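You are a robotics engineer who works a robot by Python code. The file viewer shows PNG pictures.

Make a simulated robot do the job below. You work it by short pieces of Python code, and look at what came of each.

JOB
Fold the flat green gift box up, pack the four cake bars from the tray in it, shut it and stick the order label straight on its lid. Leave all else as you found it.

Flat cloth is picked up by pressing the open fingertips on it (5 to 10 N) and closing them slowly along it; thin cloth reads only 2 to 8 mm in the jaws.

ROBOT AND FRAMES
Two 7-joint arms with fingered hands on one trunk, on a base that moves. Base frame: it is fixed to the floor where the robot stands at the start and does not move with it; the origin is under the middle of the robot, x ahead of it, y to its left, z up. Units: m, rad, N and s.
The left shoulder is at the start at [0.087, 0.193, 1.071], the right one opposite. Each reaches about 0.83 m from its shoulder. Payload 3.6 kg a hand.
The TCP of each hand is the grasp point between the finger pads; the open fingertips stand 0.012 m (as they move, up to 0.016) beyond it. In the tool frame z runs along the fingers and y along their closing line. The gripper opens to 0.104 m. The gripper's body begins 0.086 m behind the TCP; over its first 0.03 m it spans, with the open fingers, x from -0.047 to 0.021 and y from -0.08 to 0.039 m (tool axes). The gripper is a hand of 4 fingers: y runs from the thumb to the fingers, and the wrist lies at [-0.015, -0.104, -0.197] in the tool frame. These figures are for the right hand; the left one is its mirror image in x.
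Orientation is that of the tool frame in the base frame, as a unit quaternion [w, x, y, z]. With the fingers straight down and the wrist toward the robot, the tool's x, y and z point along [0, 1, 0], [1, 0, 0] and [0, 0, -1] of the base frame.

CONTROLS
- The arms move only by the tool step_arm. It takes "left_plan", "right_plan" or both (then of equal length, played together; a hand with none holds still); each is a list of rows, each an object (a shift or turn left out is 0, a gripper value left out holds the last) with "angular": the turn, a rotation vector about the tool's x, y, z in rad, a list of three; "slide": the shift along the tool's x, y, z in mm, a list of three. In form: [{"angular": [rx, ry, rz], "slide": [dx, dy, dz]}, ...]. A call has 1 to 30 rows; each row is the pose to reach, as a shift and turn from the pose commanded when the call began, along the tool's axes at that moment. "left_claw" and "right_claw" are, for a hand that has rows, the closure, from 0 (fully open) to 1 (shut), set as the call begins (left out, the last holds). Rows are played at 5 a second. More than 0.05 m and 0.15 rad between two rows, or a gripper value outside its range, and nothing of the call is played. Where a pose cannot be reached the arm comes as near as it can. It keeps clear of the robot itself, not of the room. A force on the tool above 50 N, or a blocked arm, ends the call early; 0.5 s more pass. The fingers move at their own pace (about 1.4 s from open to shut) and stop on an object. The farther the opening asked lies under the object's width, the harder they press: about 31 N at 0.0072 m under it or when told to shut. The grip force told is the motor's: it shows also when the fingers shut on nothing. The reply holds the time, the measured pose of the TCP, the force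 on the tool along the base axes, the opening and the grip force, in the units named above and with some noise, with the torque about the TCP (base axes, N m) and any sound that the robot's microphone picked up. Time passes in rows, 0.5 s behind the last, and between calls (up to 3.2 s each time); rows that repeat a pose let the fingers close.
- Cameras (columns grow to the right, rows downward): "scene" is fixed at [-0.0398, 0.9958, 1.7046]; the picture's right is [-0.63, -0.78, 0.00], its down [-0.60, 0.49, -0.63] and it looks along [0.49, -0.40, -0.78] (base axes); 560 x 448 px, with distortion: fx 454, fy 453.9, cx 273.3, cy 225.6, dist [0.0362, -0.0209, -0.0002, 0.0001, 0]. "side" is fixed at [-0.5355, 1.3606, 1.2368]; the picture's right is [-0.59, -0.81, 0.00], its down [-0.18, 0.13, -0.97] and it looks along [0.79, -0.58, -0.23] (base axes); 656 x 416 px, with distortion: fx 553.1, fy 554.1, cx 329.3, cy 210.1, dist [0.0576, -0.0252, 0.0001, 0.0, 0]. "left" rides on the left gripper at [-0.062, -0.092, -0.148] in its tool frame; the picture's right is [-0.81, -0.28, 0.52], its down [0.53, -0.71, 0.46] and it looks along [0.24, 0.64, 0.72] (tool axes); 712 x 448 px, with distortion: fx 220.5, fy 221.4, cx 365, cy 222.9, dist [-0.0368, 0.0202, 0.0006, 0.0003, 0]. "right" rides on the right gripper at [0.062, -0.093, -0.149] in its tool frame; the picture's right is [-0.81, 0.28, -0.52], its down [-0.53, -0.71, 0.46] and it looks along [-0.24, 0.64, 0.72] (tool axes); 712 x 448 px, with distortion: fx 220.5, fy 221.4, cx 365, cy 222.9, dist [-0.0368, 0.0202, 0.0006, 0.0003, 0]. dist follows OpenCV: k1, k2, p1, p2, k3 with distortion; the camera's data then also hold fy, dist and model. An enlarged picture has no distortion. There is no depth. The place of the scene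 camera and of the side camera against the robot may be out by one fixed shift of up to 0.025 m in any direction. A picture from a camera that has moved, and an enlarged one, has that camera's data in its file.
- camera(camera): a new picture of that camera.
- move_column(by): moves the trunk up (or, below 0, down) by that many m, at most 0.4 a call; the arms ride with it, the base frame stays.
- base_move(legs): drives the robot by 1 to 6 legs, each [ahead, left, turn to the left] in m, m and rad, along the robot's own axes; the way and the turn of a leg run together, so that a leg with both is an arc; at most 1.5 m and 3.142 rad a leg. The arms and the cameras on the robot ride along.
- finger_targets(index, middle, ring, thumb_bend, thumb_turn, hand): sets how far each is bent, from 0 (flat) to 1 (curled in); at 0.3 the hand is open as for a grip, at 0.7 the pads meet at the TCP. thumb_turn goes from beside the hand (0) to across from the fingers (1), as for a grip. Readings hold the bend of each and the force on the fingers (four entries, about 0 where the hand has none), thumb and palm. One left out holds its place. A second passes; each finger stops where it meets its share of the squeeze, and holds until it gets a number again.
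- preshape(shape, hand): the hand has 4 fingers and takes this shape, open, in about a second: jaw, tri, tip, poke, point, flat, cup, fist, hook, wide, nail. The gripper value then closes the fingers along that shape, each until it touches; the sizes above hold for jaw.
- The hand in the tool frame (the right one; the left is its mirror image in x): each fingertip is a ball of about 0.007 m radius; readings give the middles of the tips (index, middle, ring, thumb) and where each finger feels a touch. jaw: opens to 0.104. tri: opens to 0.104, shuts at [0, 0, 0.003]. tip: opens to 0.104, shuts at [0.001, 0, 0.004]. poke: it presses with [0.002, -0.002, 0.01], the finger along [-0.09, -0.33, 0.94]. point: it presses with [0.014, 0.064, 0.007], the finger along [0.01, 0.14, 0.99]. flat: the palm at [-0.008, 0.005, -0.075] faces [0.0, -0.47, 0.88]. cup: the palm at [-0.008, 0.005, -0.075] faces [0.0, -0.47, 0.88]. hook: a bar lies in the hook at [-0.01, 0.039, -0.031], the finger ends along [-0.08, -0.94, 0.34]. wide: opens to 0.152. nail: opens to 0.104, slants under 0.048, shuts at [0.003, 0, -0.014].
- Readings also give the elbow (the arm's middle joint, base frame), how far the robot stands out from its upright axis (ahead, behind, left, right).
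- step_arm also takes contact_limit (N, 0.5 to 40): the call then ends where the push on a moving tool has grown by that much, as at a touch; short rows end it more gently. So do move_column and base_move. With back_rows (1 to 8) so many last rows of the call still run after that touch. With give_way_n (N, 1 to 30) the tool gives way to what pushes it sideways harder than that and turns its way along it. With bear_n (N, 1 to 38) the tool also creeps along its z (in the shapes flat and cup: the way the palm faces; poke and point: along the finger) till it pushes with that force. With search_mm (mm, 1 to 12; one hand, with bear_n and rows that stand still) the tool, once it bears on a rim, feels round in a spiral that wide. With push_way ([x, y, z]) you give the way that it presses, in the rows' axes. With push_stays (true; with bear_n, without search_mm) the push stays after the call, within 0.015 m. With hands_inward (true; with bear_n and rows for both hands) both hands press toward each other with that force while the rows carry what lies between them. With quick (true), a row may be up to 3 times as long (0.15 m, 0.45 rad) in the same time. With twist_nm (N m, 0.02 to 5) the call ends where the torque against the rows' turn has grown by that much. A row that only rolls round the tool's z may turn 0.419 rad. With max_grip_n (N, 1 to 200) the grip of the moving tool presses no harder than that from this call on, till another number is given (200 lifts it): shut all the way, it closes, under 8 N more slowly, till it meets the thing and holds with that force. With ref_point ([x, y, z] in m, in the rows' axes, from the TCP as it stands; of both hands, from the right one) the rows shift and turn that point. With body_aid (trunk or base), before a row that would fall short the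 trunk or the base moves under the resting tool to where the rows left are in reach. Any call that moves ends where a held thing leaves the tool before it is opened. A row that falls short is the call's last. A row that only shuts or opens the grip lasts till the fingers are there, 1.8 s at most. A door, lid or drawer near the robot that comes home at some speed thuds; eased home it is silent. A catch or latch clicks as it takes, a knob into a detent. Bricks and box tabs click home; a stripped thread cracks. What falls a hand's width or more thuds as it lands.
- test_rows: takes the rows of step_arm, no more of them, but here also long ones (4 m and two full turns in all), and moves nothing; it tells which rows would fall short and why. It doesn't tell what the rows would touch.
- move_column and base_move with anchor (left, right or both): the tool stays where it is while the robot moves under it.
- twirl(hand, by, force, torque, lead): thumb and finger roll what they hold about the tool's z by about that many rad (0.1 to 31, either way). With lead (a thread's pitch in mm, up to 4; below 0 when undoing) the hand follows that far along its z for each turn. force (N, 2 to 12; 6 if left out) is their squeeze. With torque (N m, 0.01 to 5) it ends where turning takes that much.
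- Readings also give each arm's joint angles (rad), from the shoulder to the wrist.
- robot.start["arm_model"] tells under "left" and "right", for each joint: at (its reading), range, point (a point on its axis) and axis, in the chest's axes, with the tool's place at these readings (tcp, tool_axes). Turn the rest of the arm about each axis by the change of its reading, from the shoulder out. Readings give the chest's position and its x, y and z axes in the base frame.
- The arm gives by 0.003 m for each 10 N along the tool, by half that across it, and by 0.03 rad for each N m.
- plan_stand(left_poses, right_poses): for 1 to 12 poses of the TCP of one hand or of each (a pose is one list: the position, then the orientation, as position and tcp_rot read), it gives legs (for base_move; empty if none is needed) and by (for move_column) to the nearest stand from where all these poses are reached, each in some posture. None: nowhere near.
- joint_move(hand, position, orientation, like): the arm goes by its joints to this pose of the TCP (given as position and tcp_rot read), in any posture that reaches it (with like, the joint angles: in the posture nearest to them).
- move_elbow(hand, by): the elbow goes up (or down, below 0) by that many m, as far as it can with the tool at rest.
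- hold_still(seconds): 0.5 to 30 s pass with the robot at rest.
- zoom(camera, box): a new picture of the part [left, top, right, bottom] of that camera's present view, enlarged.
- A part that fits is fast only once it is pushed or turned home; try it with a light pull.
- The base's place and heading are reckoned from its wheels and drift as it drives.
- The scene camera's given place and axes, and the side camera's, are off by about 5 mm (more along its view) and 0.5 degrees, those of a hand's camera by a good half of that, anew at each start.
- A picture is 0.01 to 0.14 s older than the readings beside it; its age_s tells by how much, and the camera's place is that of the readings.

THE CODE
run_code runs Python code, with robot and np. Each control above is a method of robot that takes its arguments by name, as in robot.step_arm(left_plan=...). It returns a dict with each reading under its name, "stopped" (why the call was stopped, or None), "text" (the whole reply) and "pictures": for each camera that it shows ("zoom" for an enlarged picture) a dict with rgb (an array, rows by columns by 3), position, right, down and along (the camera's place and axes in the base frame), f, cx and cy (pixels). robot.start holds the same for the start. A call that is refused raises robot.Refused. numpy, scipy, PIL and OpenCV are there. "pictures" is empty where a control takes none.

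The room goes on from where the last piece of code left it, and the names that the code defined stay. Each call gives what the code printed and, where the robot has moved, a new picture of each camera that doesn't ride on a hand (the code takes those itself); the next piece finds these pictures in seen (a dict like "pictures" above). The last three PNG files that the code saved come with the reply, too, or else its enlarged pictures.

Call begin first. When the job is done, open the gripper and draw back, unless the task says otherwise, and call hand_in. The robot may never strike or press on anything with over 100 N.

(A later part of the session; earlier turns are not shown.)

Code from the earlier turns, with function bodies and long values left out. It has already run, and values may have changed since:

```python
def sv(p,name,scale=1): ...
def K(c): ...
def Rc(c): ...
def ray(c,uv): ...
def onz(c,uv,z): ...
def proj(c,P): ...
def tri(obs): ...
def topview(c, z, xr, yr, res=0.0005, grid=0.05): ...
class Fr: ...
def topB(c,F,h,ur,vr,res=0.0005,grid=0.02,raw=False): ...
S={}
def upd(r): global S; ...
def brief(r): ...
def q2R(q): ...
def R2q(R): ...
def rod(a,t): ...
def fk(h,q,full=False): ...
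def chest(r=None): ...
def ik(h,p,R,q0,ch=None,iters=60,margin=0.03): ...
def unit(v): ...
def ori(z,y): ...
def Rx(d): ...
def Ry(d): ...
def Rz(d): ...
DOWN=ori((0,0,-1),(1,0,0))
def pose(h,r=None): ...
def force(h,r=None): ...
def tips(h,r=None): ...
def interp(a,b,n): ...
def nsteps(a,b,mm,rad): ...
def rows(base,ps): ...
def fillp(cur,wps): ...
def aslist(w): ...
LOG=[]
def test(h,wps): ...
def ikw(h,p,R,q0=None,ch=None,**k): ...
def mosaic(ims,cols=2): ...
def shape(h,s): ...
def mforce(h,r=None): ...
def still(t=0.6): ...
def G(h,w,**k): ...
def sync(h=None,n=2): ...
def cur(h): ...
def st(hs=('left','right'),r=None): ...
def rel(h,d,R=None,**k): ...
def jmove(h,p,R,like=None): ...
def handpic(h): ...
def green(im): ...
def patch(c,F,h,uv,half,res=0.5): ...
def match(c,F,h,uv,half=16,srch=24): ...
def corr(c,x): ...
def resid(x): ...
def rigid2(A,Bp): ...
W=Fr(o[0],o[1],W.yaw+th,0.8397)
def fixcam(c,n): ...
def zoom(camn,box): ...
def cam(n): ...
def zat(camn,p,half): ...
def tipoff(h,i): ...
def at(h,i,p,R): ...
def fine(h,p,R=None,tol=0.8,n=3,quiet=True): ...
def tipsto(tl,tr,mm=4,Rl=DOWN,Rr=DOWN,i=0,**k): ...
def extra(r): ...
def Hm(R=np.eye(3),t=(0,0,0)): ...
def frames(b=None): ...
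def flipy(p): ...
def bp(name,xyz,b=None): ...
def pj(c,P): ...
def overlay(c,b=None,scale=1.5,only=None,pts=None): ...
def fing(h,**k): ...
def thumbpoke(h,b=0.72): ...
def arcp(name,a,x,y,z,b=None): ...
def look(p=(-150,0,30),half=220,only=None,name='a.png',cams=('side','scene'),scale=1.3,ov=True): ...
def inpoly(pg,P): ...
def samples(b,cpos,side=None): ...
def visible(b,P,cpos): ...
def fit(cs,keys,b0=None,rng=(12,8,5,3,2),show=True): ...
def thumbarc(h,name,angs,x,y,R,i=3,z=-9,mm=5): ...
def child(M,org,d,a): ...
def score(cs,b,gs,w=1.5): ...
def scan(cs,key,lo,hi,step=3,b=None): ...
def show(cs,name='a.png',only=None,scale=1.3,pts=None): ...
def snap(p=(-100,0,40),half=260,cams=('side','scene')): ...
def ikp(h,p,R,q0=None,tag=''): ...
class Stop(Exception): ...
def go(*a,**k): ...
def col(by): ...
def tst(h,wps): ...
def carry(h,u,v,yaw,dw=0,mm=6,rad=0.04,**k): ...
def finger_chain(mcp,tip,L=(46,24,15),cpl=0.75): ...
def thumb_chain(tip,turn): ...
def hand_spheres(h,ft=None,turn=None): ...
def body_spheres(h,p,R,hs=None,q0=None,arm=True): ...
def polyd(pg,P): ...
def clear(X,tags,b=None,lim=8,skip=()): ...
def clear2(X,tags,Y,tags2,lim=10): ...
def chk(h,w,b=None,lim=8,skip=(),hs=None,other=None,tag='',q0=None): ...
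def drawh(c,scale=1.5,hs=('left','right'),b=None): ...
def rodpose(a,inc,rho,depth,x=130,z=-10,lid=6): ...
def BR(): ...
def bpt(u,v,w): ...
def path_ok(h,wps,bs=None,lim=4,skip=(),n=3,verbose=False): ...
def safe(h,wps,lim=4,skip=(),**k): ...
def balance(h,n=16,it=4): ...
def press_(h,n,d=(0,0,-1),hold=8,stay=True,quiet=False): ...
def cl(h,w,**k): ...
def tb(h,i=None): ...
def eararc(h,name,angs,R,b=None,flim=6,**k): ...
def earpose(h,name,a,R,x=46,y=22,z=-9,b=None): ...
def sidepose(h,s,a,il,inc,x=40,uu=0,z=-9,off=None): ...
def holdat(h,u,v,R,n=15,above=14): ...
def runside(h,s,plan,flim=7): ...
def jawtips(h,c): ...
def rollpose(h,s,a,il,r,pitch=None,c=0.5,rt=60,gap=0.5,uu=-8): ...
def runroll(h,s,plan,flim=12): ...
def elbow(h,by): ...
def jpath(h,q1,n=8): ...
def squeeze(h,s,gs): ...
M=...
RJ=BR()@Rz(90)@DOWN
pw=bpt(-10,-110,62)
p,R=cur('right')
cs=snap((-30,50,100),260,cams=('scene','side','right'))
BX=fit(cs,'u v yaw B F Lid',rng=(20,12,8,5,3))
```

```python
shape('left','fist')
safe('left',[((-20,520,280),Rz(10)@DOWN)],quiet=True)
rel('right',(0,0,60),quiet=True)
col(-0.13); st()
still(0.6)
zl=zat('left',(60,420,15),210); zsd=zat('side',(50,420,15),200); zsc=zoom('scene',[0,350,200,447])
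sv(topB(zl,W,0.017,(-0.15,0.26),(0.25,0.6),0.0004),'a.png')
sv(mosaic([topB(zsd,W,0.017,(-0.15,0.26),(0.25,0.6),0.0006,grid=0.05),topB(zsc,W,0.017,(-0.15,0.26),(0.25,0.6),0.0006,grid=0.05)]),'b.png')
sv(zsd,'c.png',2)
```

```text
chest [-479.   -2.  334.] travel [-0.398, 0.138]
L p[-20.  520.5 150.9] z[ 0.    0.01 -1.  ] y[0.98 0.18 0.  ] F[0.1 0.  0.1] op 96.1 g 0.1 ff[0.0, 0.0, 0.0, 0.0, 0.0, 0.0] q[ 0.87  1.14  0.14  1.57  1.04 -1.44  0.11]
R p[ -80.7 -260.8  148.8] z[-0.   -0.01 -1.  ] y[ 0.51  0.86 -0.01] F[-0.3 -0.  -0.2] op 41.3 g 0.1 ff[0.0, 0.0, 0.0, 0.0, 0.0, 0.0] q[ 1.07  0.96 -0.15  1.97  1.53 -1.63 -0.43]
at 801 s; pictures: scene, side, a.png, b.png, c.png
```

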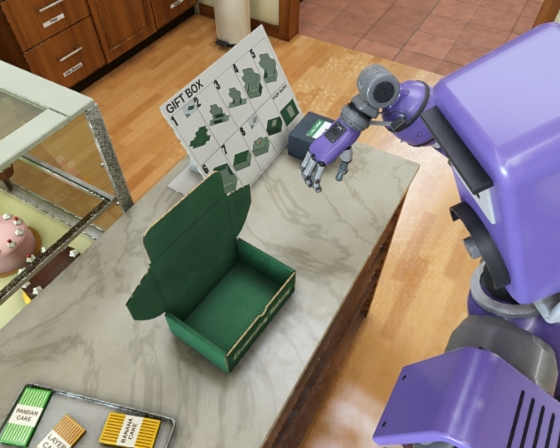

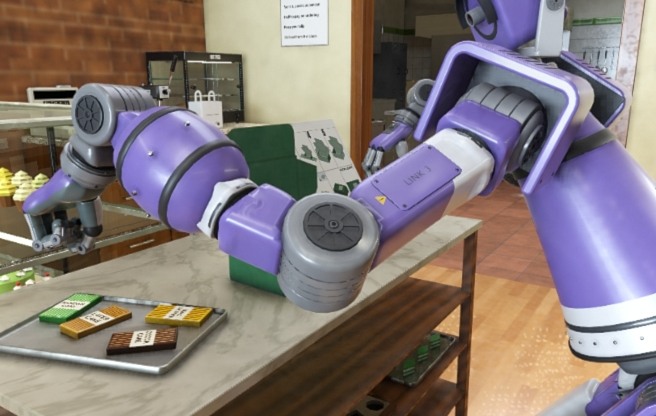

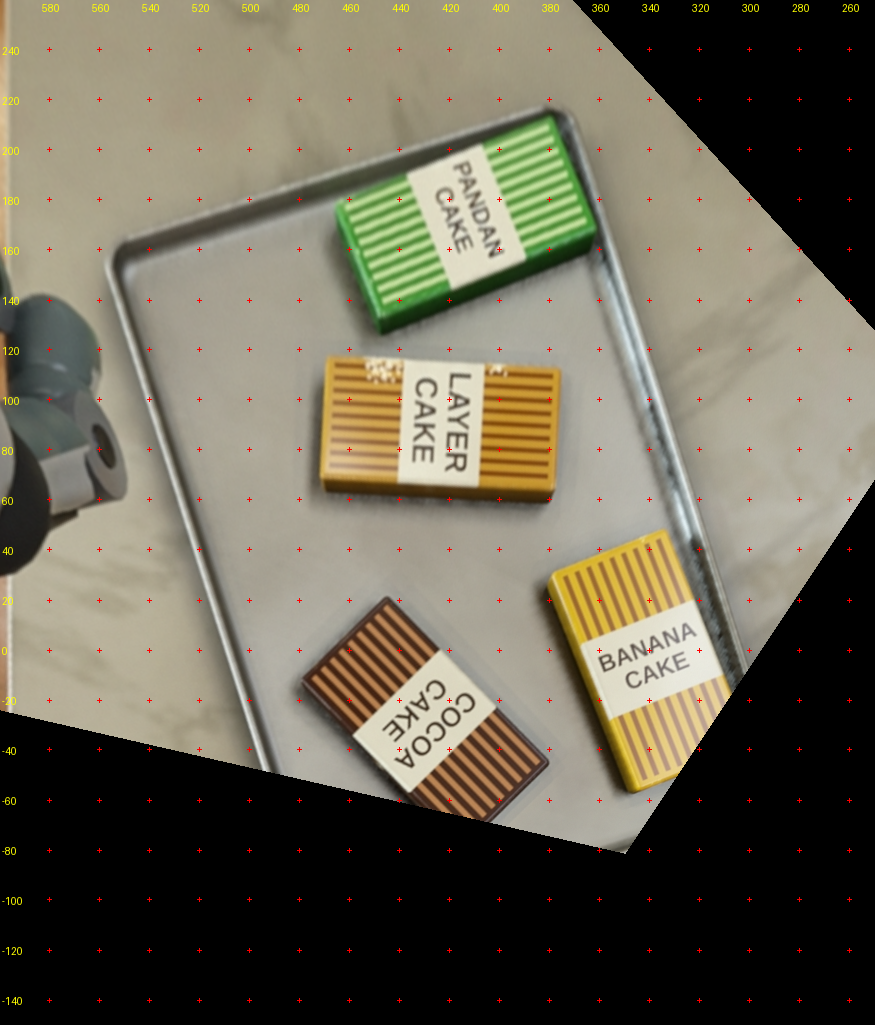

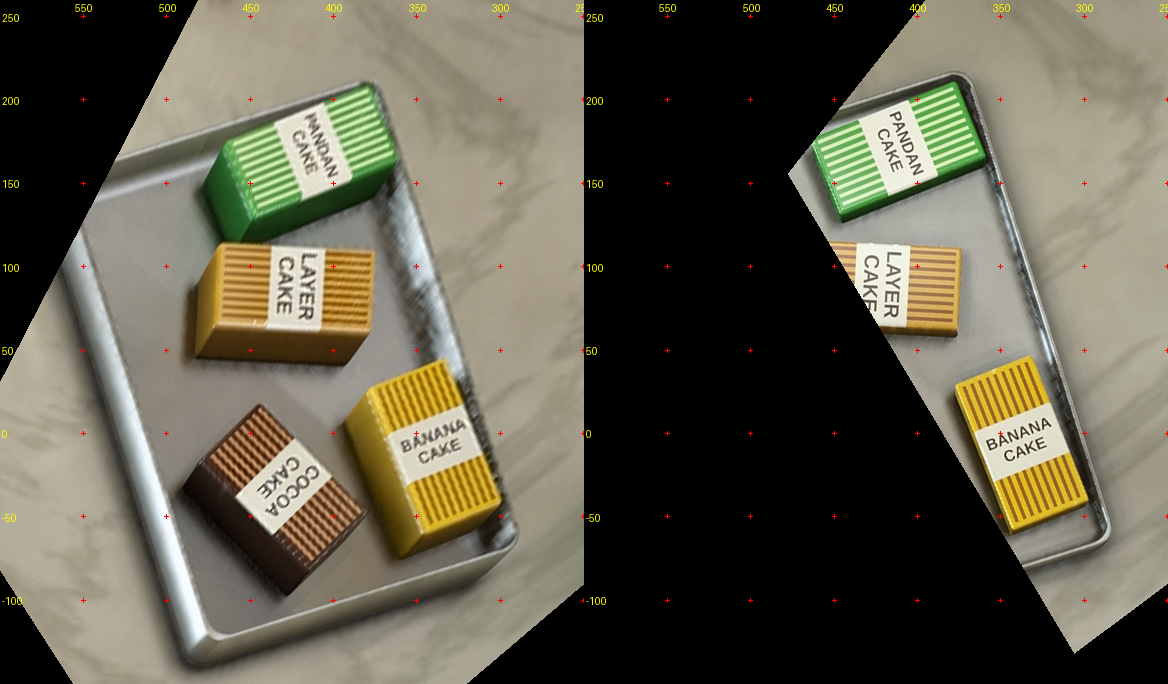

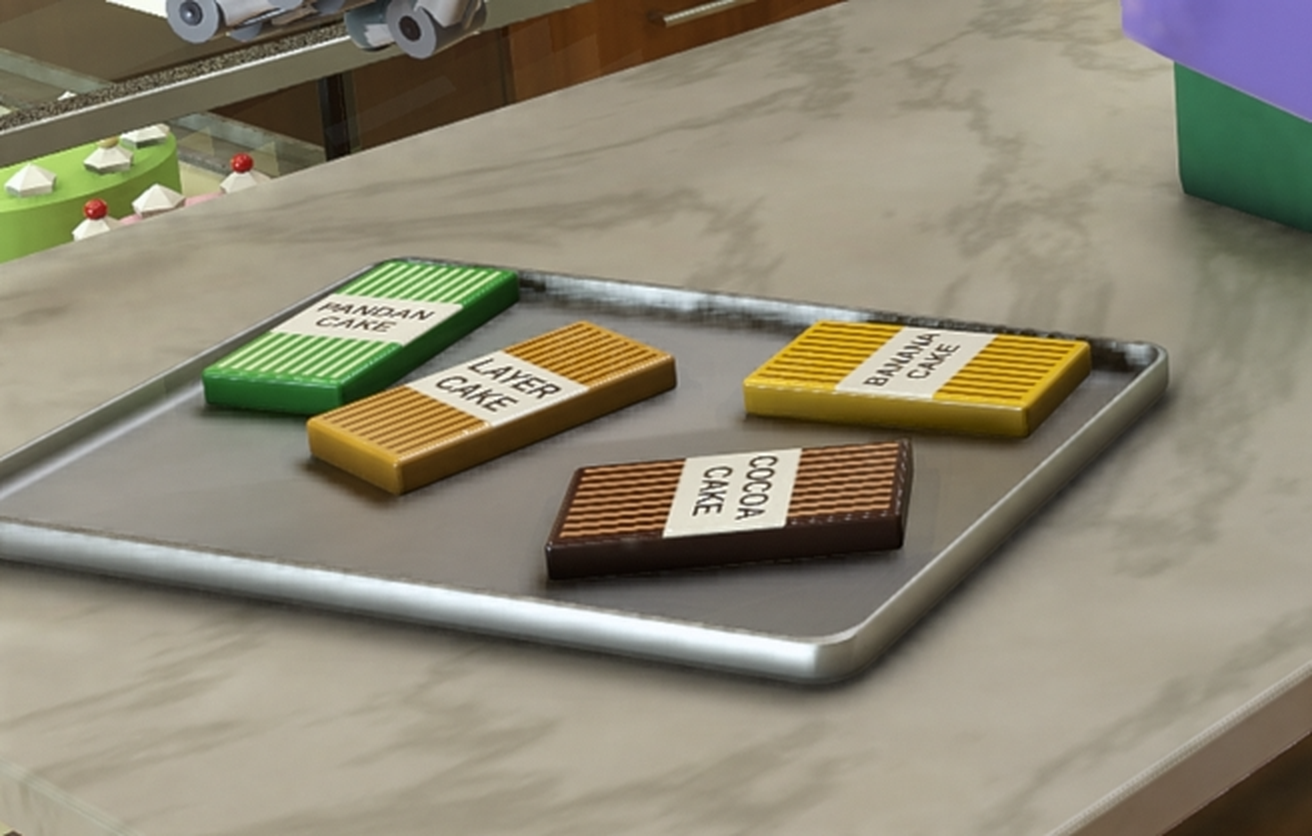

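```python
def fromtop(c,x,y,u1,v1,res,h): return proj(c,W.w([u1-y*res,v1-x*res,h]))[0]
for (x,y),s2 in (((328,357),(308,421)),((561,368),(586,322)),((388,597),(580,468)),((548,577),(745,381)),((336,203),(205,375))):
    p,e=tri([(zl,fromtop(zl,x,y,0.26,0.6,0.0004,0.017)),(zsd,np.array(s2)/2)]); print((W.l(p)*1000).round(1),np.round(e,4))
BARS={'layer':((89.5,422),(0.049,0.999)),'cocoa':((-30.5,428.5),(0.72,0.69)),'banana':((-6,339),(0.93,0.367)),'pandan':((172.5,411.5),(-0.372,0.928))}
shape('left','jaw')
def grasp_pose(c,ydir,w=14.5,xo=3):
    R=ori((0,0,-1),(ydir[0],ydir[1],0)); return np.array([c[0],c[1],w])-R[:,0]*xo,R
pg,Rg=grasp_pose(BARS['layer'][0],(0.999,-0.049))
safe('left',[(pg+[0,0,90],Rg),(pg+[0,0,28],Rg)],c=0.37,mm=20,hold=1); fine('left',pg+[0,0,24],Rg)
print(tips('left').round(1))
sv(mosaic([zat('side',pg,90),zat('left',pg,90)]),'a.png')
```

```text
[116.2 467.9  16.4] [0.0014 0.0014]
[112.5 374.1  15.3] [0.0018 0.0018]
[ 20.6 443.8  16. ] [0.0014 0.0014]
[ 28.  379.5  16.8] [0.0018 0.0018]
[177.7 464.4  15.6] [0.0021 0.0021]
L p[ 87.2 418.8  43.1] z[ 0. -0. -1.] y[ 1.   -0.05  0.  ] F[-0.8 -0.9 -0.3] op 65.7 g 0.1 ff[0.0, 0.0, 0.0, 0.0, 0.0, 0.1] q[ 1.17  0.81 -0.24  1.29  0.88 -1.24 -0.08]
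[[128.3 410.   34.4]
 [130.  426.7  33.6]
 [130.5 444.7  38.8]
 [ 49.  420.3  34.3]]
at 807 s; pictures: scene, side, a.png
```

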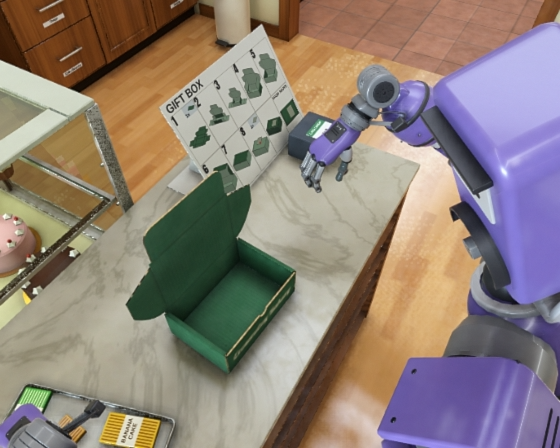

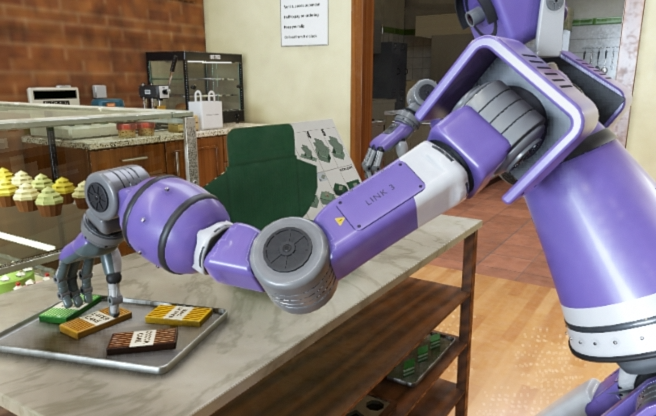

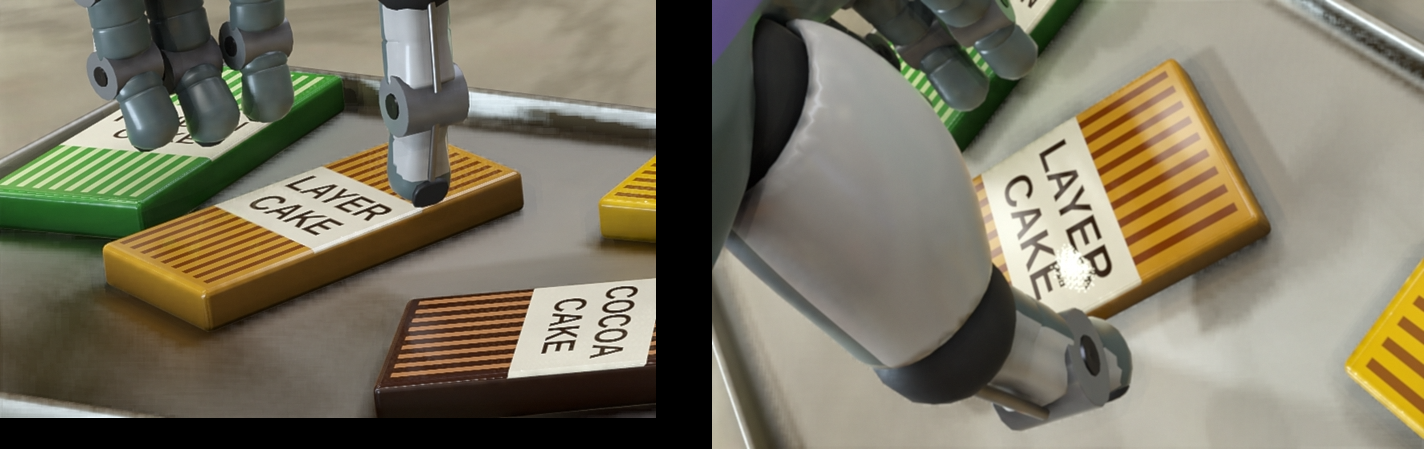

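```python
shape('left','tri'); go(L=(None,None),lc=0.4,hold=5,quiet=True); print(S['left_fingertips'],S['left_opening'])
def pick(h,pg,Rg,g=6,lift=30):
    fine(h,pg+[0,0,22],Rg)
    r=G(h,(pg+[0,0,-3],Rg),mm=2,contact_limit=2.5,quiet=True); still(0.5)
    p,R=pose(h); print('down at',p.round(1),S[h+'_finger forces'],S.get(h+'_touch'))
    if p[2]>pg[2]+4: raise Stop('high')
    if r['stopped']: cl(h,(p+[0,0,1.2],Rg),hold=1)
    G(h,(None,None),c=1,hold=8,max_grip_n=g); print(S.get(h+'_touch'))
    p,R=cur(h); G(h,(p+[0,0,lift],R),mm=6,hold=2); print(S.get(h+'_touch'))
pg,Rg=grasp_pose(BARS['layer'][0],(0.999,-0.049),xo=1); pg[0]-=1.5
pick('left',pg,Rg)
sv(mosaic([zat('side',pg+[0,0,20],90),zat('left',pg+[0,0,20],90)]),'a.png')
```

```text
[[-0.0091, 0.0386, 0.0034], [0.0091, 0.038, 0.0043], [0.025, -0.007, -0.0549], [0.0, -0.0389, 0.003]] 0.0637
  >> stopped in row 13 (left hand): the force on the tool changed by as much as was asked; the commanded pose now lies on the row's line, as far along as t
down at [ 87.6 419.6  16.1] [0.0, 0.4, 0.0, 0.0, 0.0, 0.0] [None, [0.0121, 0.0446, 0.0059], None, None]
L p[ 87.7 419.7  15.9] z[ 0.  0. -1.] y[ 1.   -0.05  0.  ] F[-0.1  0.   0.1] op 44.1 g 6.0 ff[3.2, 3.1, 0.0, 0.0, 6.3, 0.1] q[ 1.14  0.78 -0.25  1.25  0.86 -1.18 -0.11]
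[[-0.0092, 0.0222, 0.0045], [0.0076, 0.0223, 0.0038], None, [0.0001, -0.0283, 0.0034]]
L p[ 88.2 420.   46.3] z[ 0.  0. -1.] y[ 1.   -0.05  0.  ] F[-0.4  0.1 -0. ] op 44.1 g 6.0 ff[3.3, 3.0, 0.0, 0.1, 6.3, 0.0] q[ 1.18  0.81 -0.25  1.29  0.87 -1.24 -0.08]
[[-0.0088, 0.0225, 0.0045], [0.0074, 0.0221, 0.0043], None, [0.0008, -0.0283, 0.0026]]
at 821 s; pictures: scene, side, a.png
```

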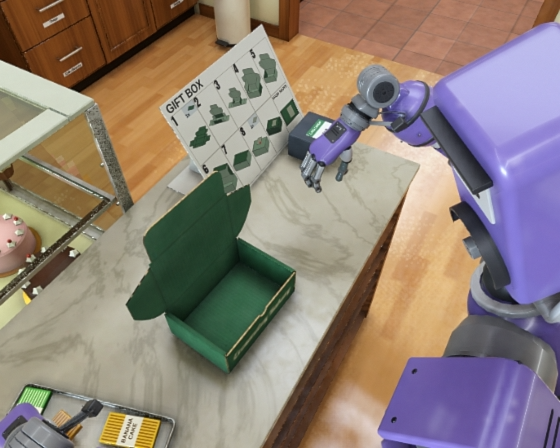

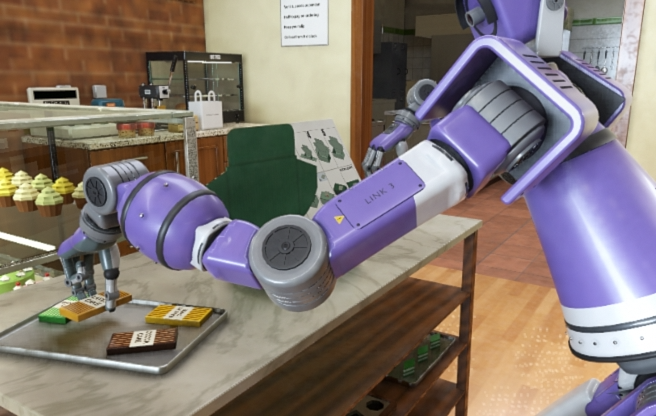

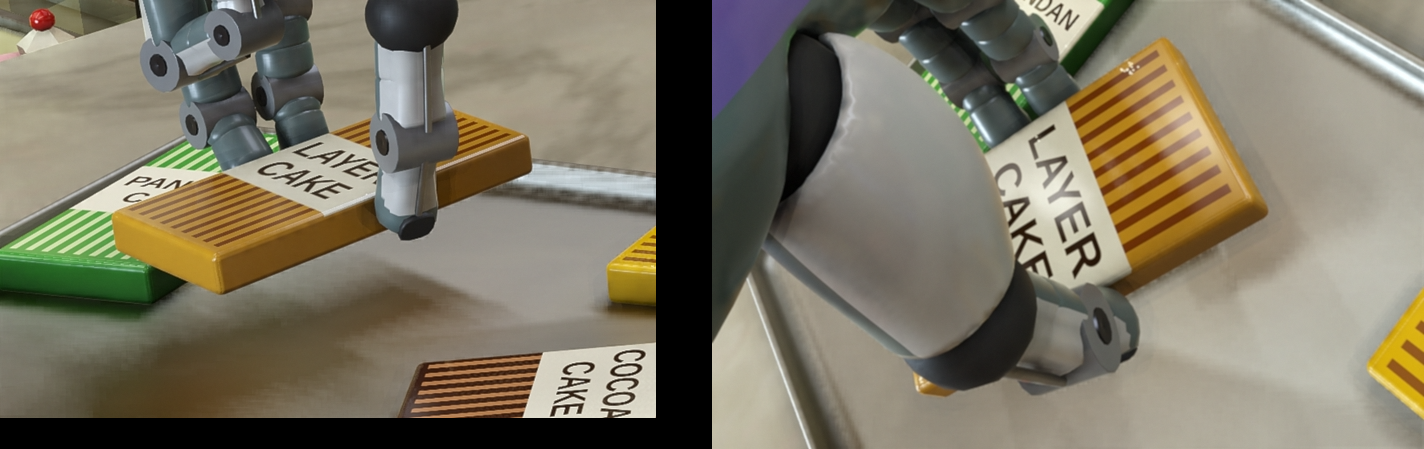

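```python
def place(h,ub,vb,R,off,wdown=15.5,open_c=0.43,up=115):
    "off: bar centre in tool x,y (mm)"
    pt=bpt(ub,vb,wdown)-R@np.array([off[0],off[1],0])
    chk(h,(pt,R),lim=8,skip=('floor','counter'))
    safe(h,[(pt+[0,0,up],R),(pt+[0,0,25],R)],mm=14,quiet=True,hold=1,lim=1); fine(h,pt+[0,0,16],R)
    r=G(h,(pt+[0,0,-4],R),mm=2,contact_limit=2.0,quiet=True); still(0.5); p,_=pose(h); print('down at',((p-[BX['u'],BX['v'],0])@BR()).round(1),mforce(h).round(1),S[h+'_finger forces'])
    if p[2]>wdown+4: raise Stop('high')
    G(h,(None,None),c=open_c,hold=5,quiet=True); print('open',S[h+'_opening'],S[h+'_finger forces'])
RBX=BR()@DOWN
safe('left',[((60,400,120),Rg),(bpt(0,250,135),RBX)],mm=16,quiet=True)
place('left',17,-48.5,RBX,(2,-3))
sv(mosaic([zat('scene',bpt(0,0,20),150),zat('left',bpt(10,-48,10),110)]),'a.png')
```

```text
l [-12.  -8.  16.]  {'B': (1.8, 'middle1')}
  >> stopped in row 10 (left hand): the force on the tool changed by as much as was asked; the commanded pose now lies on the row's line, as far along as t
down at [ 21.3 -49.9  15.6] [-0.4  0.3  0.5] [4.0, 3.7, 0.0, 0.1, 6.5, 0.0]
open 0.0606 [0.0, 0.3, 0.0, 0.0, 0.0, 0.0]
at 837 s; pictures: scene, side, a.png
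```

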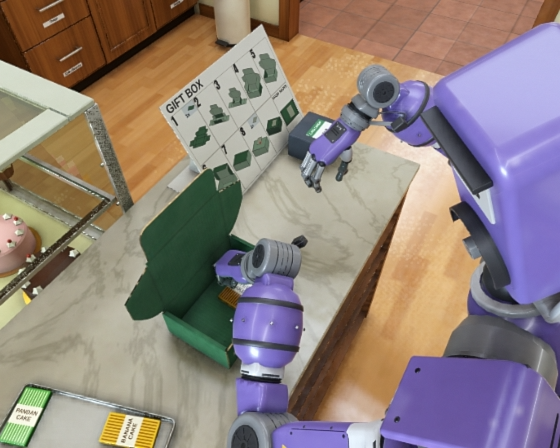

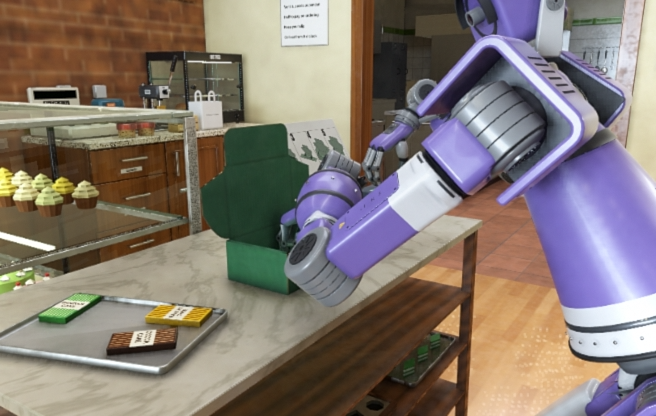

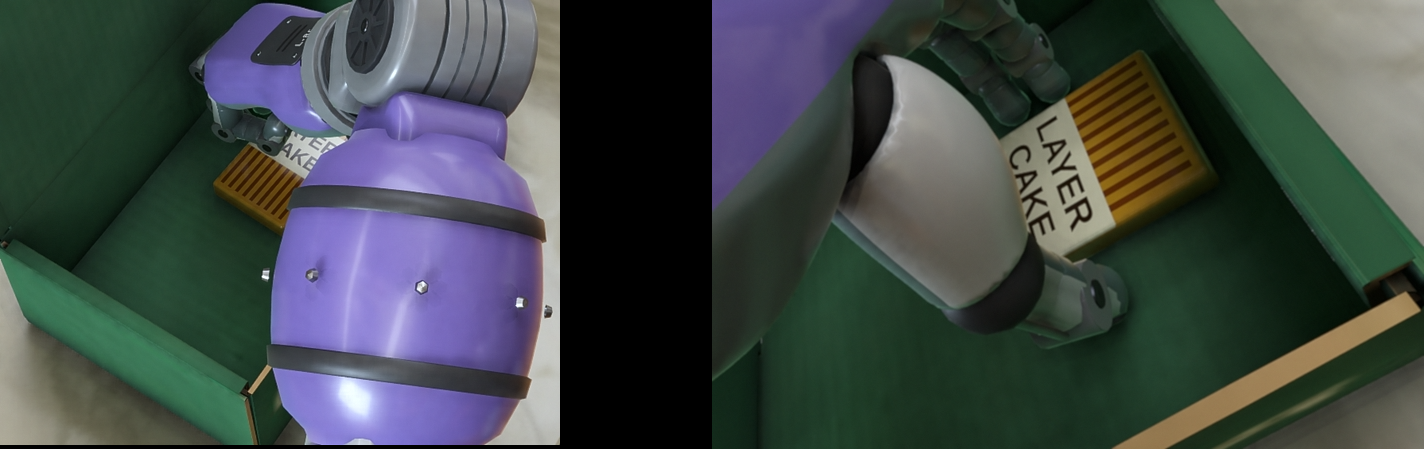

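```python
def leave(h,to):
    p,R=cur(h); G(h,[(p+[0,0,20],R),(p+BR()@[-10,0,50],R),(p+BR()@[-14,0,120],R)]+to,mm=14,quiet=True)
pg,Rg=grasp_pose(BARS['cocoa'][0],(0.69,-0.72),xo=0)
leave('left',[(bpt(0,250,135),RBX),(pg+[0,0,80],Rg)])
cs=snap((-30,50,60),220,cams=('scene','side','right')); BX=fit(cs,'u v yaw B Lid',rng=(12,8,5,3))
tv=topB(zat('scene',bpt(0,0,20),140),Fr(*W.w([BX['u']/1000,BX['v']/1000,0])[:2],W.yaw+np.radians(BX['yaw']),W.o[2]),0.016,(-0.09,0.09),(-0.125,0.125),0.0004); sv(tv,'b.png')
safe('left',[(pg+[0,0,28],Rg)],c=0.4,mm=15,hold=1,quiet=True)
pick('left',pg,Rg)
sv(mosaic([zat('side',pg+[0,0,20],90),zat('left',pg+[0,0,20],90)]),'a.png')
```

```text
fit u=-16.0(0.2) v=39.4(0.2) yaw=-1.1(0.1) B=86.8(0.3) Lid=0.8(0.4) n [175, 15, 165] med 0.60
  >> stopped in row 12 (left hand): the force on the tool changed by as much as was asked; the commanded pose now lies on the row's line, as far along as t
down at [-30.6 429.5  15.9] [0.0, 0.2, 0.0, 0.0, 0.1, 0.1] [None, [0.0121, 0.0381, 0.0124], None, None]
L p[-31.2 430.7  18. ] z[ 0.01 -0.   -1.  ] y[ 0.69 -0.73  0.  ] F[-0.2 -0.  -0.1] op 45.5 g 6.4 ff[3.5, 2.6, 0.0, 0.0, 5.9, 0.0] q[ 0.93  1.19 -0.38  1.36  1.74 -1.17 -0.97]
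[[-0.0092, 0.0237, 0.0038], [0.0096, 0.0235, 0.003], None, [0.0002, -0.0259, 0.0021]]
L p[-30.5 429.5  47. ] z[ 0.01  0.   -1.  ] y[ 0.69 -0.73  0.  ] F[-0.4 -0.2 -0.7] op 45.2 g 5.8 ff[3.2, 2.9, 0.1, 0.0, 5.9, 0.1] q[ 0.96  1.23 -0.36  1.4   1.75 -1.21 -0.92]
[[-0.0097, 0.0245, 0.0044], [0.009, 0.0241, 0.0025], None, [-0.0005, -0.0267, 0.0037]]
at 858 s; pictures: scene, side, b.png, a.png
```

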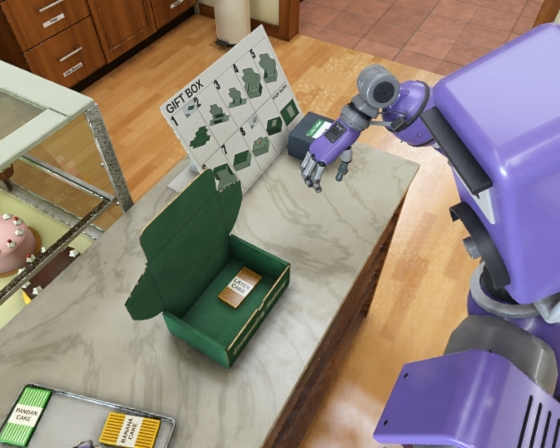

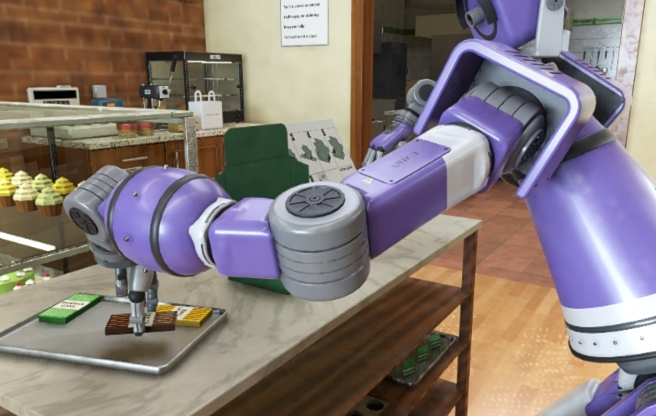

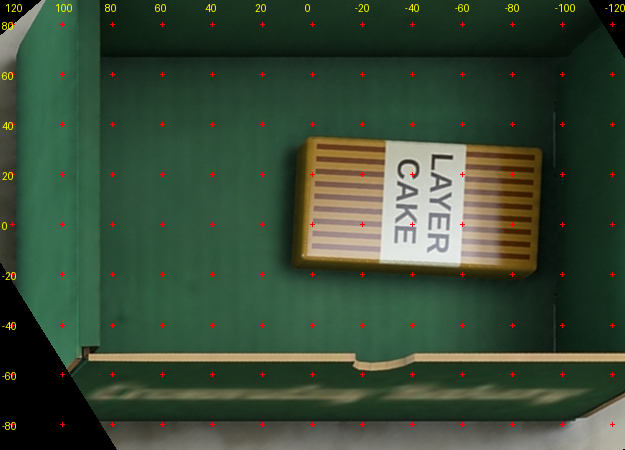

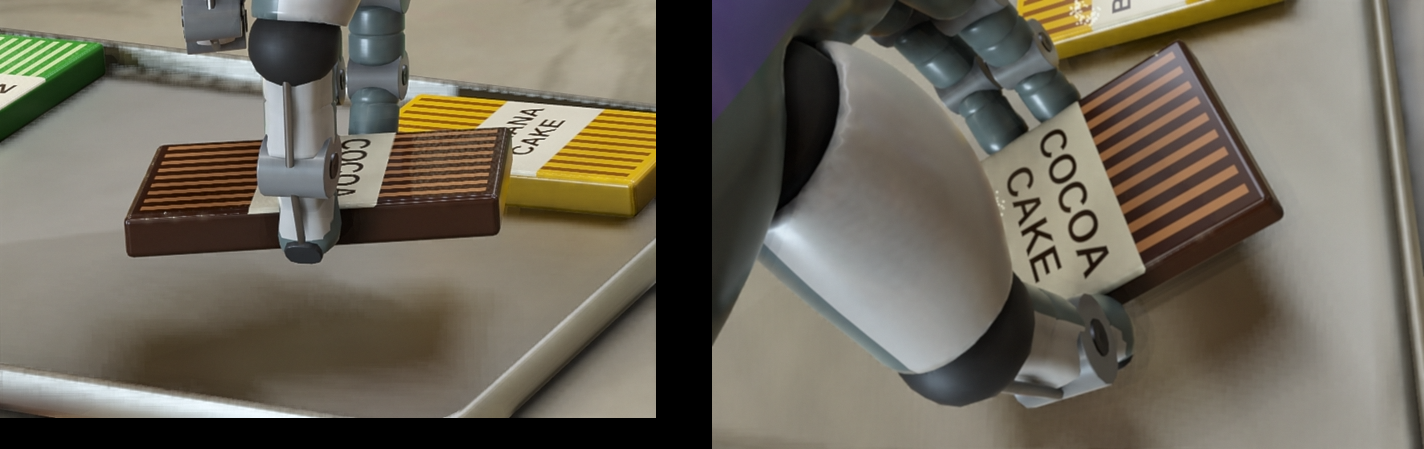

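```python
def boxF(): 
    o=W.w([BX['u']/1000,BX['v']/1000,0]); return Fr(o[0],o[1],W.yaw+np.radians(BX['yaw']),W.o[2])
def inhand(h,ztop,cams=('left',)):
    p,R=pose(h); o=W.w(p/1000); F=Fr(o[0],o[1],W.yaw+np.arctan2(R[1,1],R[0,1]),o[2])
    return mosaic([topB(zat(n,p,90),F,-ztop/1000,(-0.06,0.06),(-0.07,0.07),0.0003,grid=0.01) for n in cams])
sv(inhand('left',1.5,('left','side')),'a.png')
```

```text
at 858 s; pictures: a.png
```

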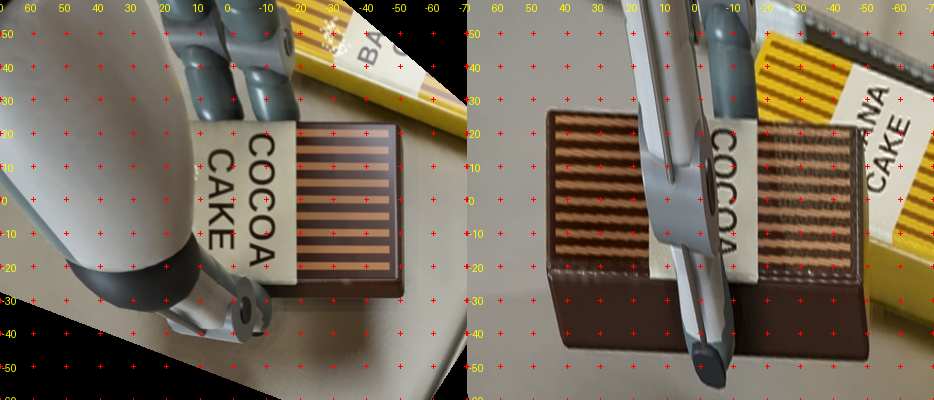

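```python
RBX=BR()@DOWN
def place(h,ub,vb,R,off,wdown=17,open_c=0.44,up=115,slide=None,lim=0):
    pt=bpt(ub,vb,wdown)-R@np.array([off[0],off[1],0])
    chk(h,(pt,R),lim=8,skip=('floor','counter'))
    safe(h,[(pt+[0,0,up],R),(pt+[0,0,30],R)],mm=14,quiet=True,hold=1,lim=lim); fine(h,pt+[0,0,18],R)
    r=G(h,(pt+[0,0,-4],R),mm=2,contact_limit=2.0,quiet=True); still(0.5); p,_=pose(h); print('down at',((p-[BX['u'],BX['v'],0])@BR()).round(1),mforce(h).round(1),S[h+'_finger forces'])
    if p[2]>wdown+4: raise Stop('high')
    if slide is not None: cl(h,(p+BR()@slide+[0,0,0.8],R),mm=2)
    G(h,(None,None),c=open_c,hold=5,quiet=True); print('open',S[h+'_opening'],S[h+'_finger forces'])
p,R=cur('left')
safe('left',[(p+[0,0,80],R),(bpt(0,250,135),RBX)],mm=16,quiet=True)
place('left',7,53,RBX,(-2.5,-1),slide=np.array([0,-4.5,0]))
p,R=cur('left'); go(L=(p+[0,0,28],R),mm=7,quiet=True)
go(L=(None,None),lc=0.97,hold=5,max_grip_n=6); print(S['left_fingertips'])
tv=topB(zat('left',bpt(0,0,20),140),boxF(),0.016,(-0.09,0.09),(-0.125,0.125),0.0004); sv(tv,'b.png')
```

```text
l [-7. 95. 17.]  {}
  >> stopped in row 11 (left hand): the force on the tool changed by as much as was asked; the commanded pose now lies on the row's line, as far along as t
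down at [ 7.2 55.7 15.7] [-0.2  0.2  0.8] [3.5, 2.2, 0.0, 0.0, 5.9, 0.0]
open 0.0598 [0.1, 0.1, 0.1, 0.1, 0.0, 0.0]
L p[-6.6 90.7 46. ] z[-0.   -0.01 -1.  ] y[ 1.   -0.01 -0.  ] F[-0.   0.2 -0. ] op 3.5 g 0.1 ff[0.1, 0.0, 0.1, 0.0, 0.1, 0.0] q[ 1.3   0.6  -0.92  2.03  0.48 -1.62  0.99]
[[-0.0092, 0.0076, 0.0038], [0.0082, 0.0083, 0.0036], [0.025, -0.0072, -0.0545], [0.0001, -0.0089, 0.0035]]
at 877 s; pictures: scene, side, b.png
```

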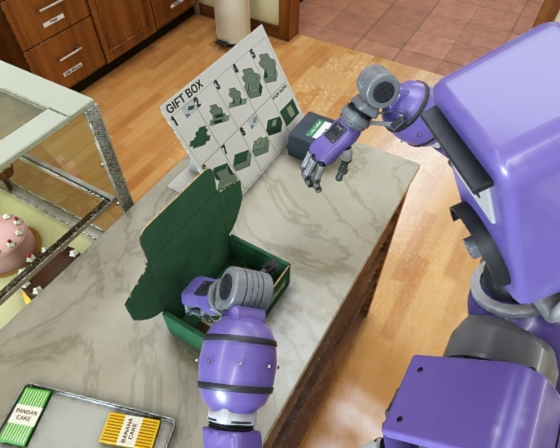

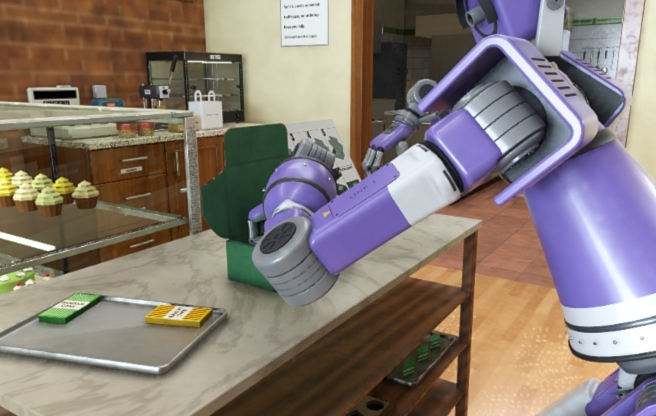

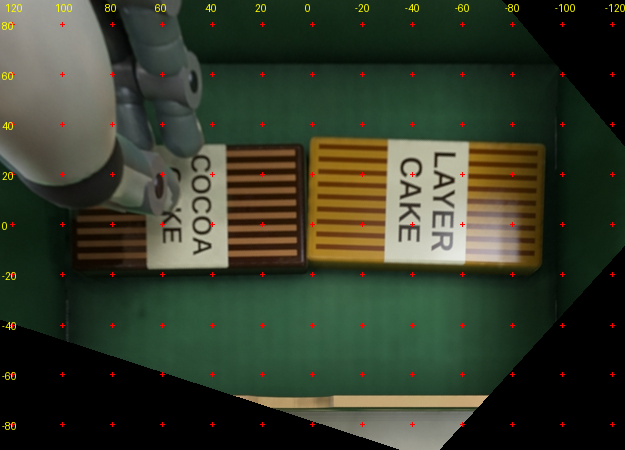

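```python
go(L=(None,None),lc=0.55,hold=4,quiet=True,max_grip_n=12)
fing('left',index=1,middle=1,ring=1,thumb_bend=0.4); still(1.5); fing('left',thumb_bend=0.66,thumb_turn=1); still(1); print(S['left_fingertips'],S['left_bend'])
def pushbar(h,u0,u1,v0,v1,w=11.5):
    R=BR()@DOWN; ws=[at(h,3,bpt(u0,v0,45),R),at(h,3,bpt(u0,v0,w),R),at(h,3,bpt(u1,v1,w),R)]
    print(path_ok(h,ws,lim=1,skip=('floor','counter')))
    cl(h,ws[0],mm=12); fine(h,*ws[0]); cl(h,ws[1],mm=5); print(tb(h,3),S[h+'_finger forces'])
    for t in (0.35,0.7,1):
        cl(h,at(h,3,bpt(u0+(u1-u0)*t,v0+(v1-v0)*t,w),R),mm=3,hold=1); print(tb(h,3),S[h+'_finger forces'])
    p,R=pose(h); cl(h,[(p+BR()@[-6,0,2],R),(p+BR()@[-12,0,35],R)],mm=8)
pushbar('left',-28,15,50,48)
pushbar('left',-28,15,-45.5,-47.5)
tv=topB(zat('left',bpt(0,0,20),140),boxF(),0.016,(-0.09,0.09),(-0.125,0.125),0.0004); 
p,R=cur('left'); go(L=[(p+BR()@[-5,0,85],R),(bpt(0,250,135),RBX)],mm=16,quiet=True)
cs=snap((-30,50,60),220,cams=('scene','right')); BX=fit(cs,'u v yaw B Lid',rng=(12,8,5,3))
sv(topB(zat('scene',bpt(0,0,20),140),boxF(),0.016,(-0.09,0.09),(-0.125,0.125),0.0004),'b.png')
```

```text
[[-0.0035, -0.0161, -0.0248], [0.0091, -0.0165, -0.0446], [0.0247, -0.0088, -0.0616], [0.0008, -0.0239, 0.0058]] [0.85, 0.93, 1.0, 0.38, 1.0]
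  near: {'B': (-0.7, 'middle1', 2), 'Lid': (-3.7, 'middle1', 2)}
False
[-31.8  52.5  11.3] [0.0, 0.0, 0.1, 0.0, 0.6, 0.0]
[-14.   46.3  12.5] [0.1, 0.0, 0.1, 0.0, 0.5, 0.0]
[ 1.6 45.1  9.8] [0.0, 0.0, 0.1, 0.1, 2.2, 0.1]
[17.5 60.6 13.9] [0.0, 0.4, 0.0, 0.0, 0.1, 0.0]
  near: {'B': (-0.6, 'middle1', 2), 'Lid': (-2.9, 'middle1', 2)}
False
[-29.  -44.1  11.7] [0.0, 0.0, 0.1, 0.0, 2.1, 0.1]
[-12.8 -47.6  11.3] [0.1, 0.0, 0.0, 0.1, 0.5, 0.0]
[  1.8 -50.   13.5] [0.1, 0.1, 0.0, 0.0, 0.0, 0.1]
[ 10.7 -48.9  12.7] [0.0, 0.4, 0.0, 0.0, 4.9, 0.1]
  >> stopped in row 3 (left hand): the held thing left the tool; the commanded pose is now the measured one
L p[ 18.7 -18.8  15.3] z[-0.01 -0.   -1.  ] y[ 1.   -0.02 -0.01] F[-0.7 -0.3 -0.2] op 50.8 g 0.6 ff[0.1, 0.1, 0.0, 0.1, 0.8, 0.0] q[ 1.37  0.27 -1.06  1.72  0.34 -1.6   1.06]
R p[ -80.2 -259.7  150. ] z[-0.   -0.01 -1.  ] y[ 0.5   0.86 -0.01] F[ 0.4 -0.4 -0.6] op 41.3 g 0.2 ff[0.0, 0.0, 0.1, 0.0, 0.0, 0.0] q[ 1.06  0.96 -0.15  1.97  1.53 -1.62 -0.43]
Traceback (most recent call last):
  File "code101", line 10, in pushbar
    p,R=pose(h); cl(h,[(p+BR()@[-6,0,2],R),(p+BR()@[-12,0,35],R)],mm=8)
                 ~~^^^^^^^^^^^^^^^^^^^^^^^^^^^^^^^^^^^^^^^^^^^^^^^^^^^^
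  File "code58", line 4, in cl
    CMD[h]=pose(h); k.setdefault('quiet',True); k.setdefault('hold',2); return G(h,w,**k)
                                                                               ~^^^^^^^^^
  File "code14", line 10, in G
    return go(**{('L' if h=='left' else 'R'):w},**k)
  File "code36", line 6, in go
    if r['stopped'] and 'contact_limit' not in k and 'twist_nm' not in k: st(); raise Stop(r['stopped'])
                                                                                ^^^^^^^^^^^^^^^^^^^^^^^^
Stop: stopped in row 3 (left hand): the held thing left the tool; the commanded pose is now the measured one
at 909 s; pictures: scene, side
```

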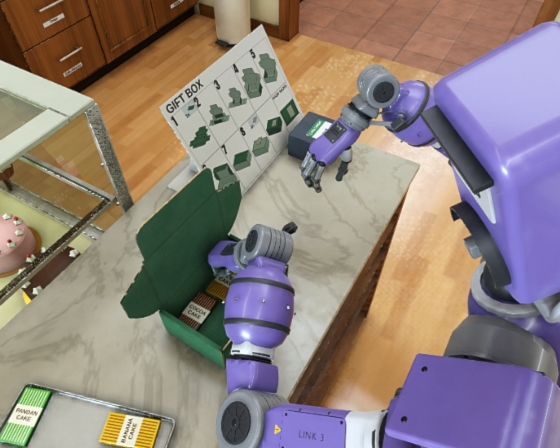

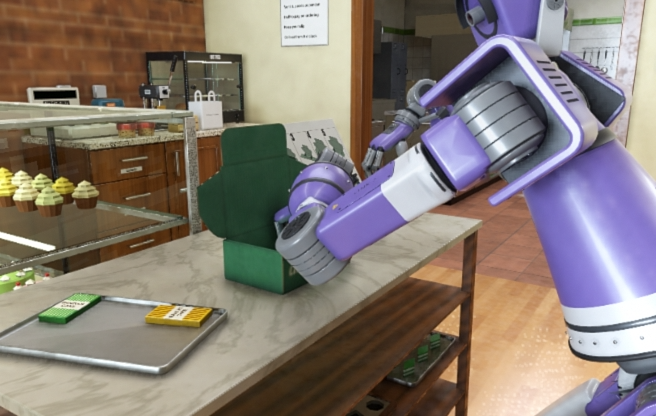

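```python
st('left'); print(tb('left'))
```

```text
L p[ 18.7 -18.8  15.3] z[-0.01 -0.   -1.  ] y[ 1.   -0.02 -0.01] F[-0.7 -0.3 -0.2] op 50.8 g 0.6 ff[0.1, 0.1, 0.0, 0.1, 0.8, 0.0] q[ 1.37  0.27 -1.06  1.72  0.34 -1.6   1.06]
[[ 30.8 -62.4  73.2]
 [ 29.5 -47.5  73.7]
 [ 27.5 -32.7  76.9]
 [  9.5 -49.1  13.5]]
at 909 s; pictures: none, as the robot has not moved
```

```python
h='left'; sync(h); p,R=pose(h)
cl(h,[(p+BR()@[-5,0,3],R),(p+BR()@[-12,0,35],R)],mm=8); print(tb(h))
p,R=pose(h); cl(h,(p+BR()@[-6,0,90],R),mm=12); st(h)
print(path_ok(h,[(bpt(0,250,150),R)],lim=5))
```

```text
[[ 19.4 -63.5 107.4]
 [ 18.  -48.6 107.9]
 [ 16.  -33.8 111. ]
 [ -1.3 -56.6  46.3]]
L p[ -0.7 -19.2 140.3] z[-0.01 -0.   -1.  ] y[ 1.   -0.02 -0.01] F[0.2 0.1 0.2] op 49.6 g 0.0 ff[0.0, 0.0, 0.0, 0.1, 0.1, 0.0] q[ 1.56  0.22 -0.93  1.87  0.5  -1.91  1.04]
True
at 914 s; pictures: scene, side
```

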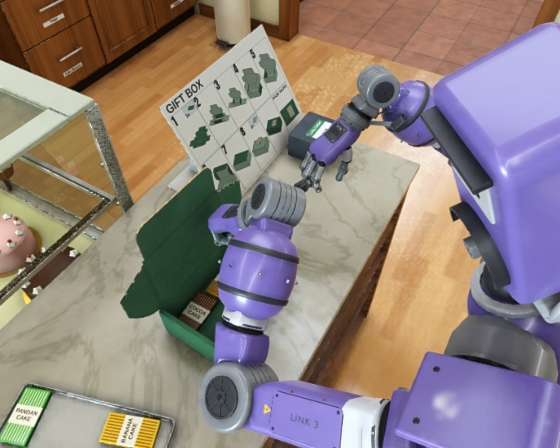

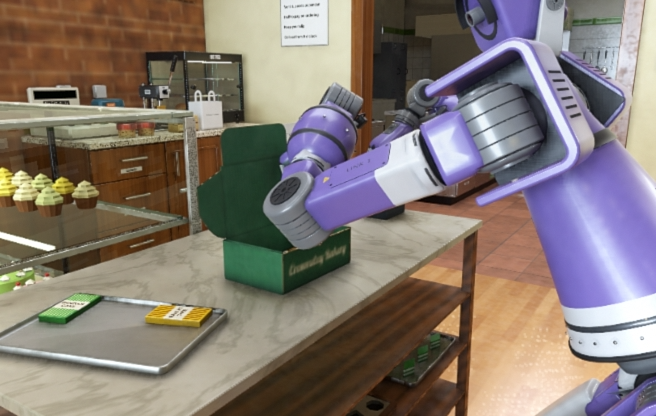

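```python
safe(h,[(bpt(-10,30,150),BR()@DOWN)],mm=18,quiet=True); cL=cam('left')
safe(h,[(np.array([-10,290,150.]),DOWN)],mm=22,quiet=True)
shape(h,'tri'); G(h,(None,None),c=0.4,hold=2,quiet=True)
cs=snap(bpt(20,0,120),300); BX.update(fit(cs,'u v yaw B Lid DL DR T'))
c1=zat('scene',bpt(0,0,20),150)
a=topB(c1,boxF(),0.016,(-0.09,0.09),(-0.125,0.125),0.0004); b=topB(cL,boxF(),0.016,(-0.09,0.09),(-0.125,0.125),0.0004)
sv(mosaic([a,b]),'a.png',1)
c2=zat('side',(50,420,10),220); c3=zat('scene',(50,420,10),220); c4=cam('left')
sv(mosaic([topB(c,W,0.016,(-0.15,0.25),(0.25,0.6),0.0006,grid=0.05) for c in (c2,c3,c4)]),'b.png',1)
```

```text
fit u=-10.7(0.2) v=42.4(0.2) yaw=-2.3(0.1) B=86.6(0.4) Lid=0.9(0.6) DL=4.8(0.6) DR=-0.2(0.7) T=0.9(0.7) n [66, 230] med 0.44
at 921 s; pictures: scene, side, a.png, b.png
```

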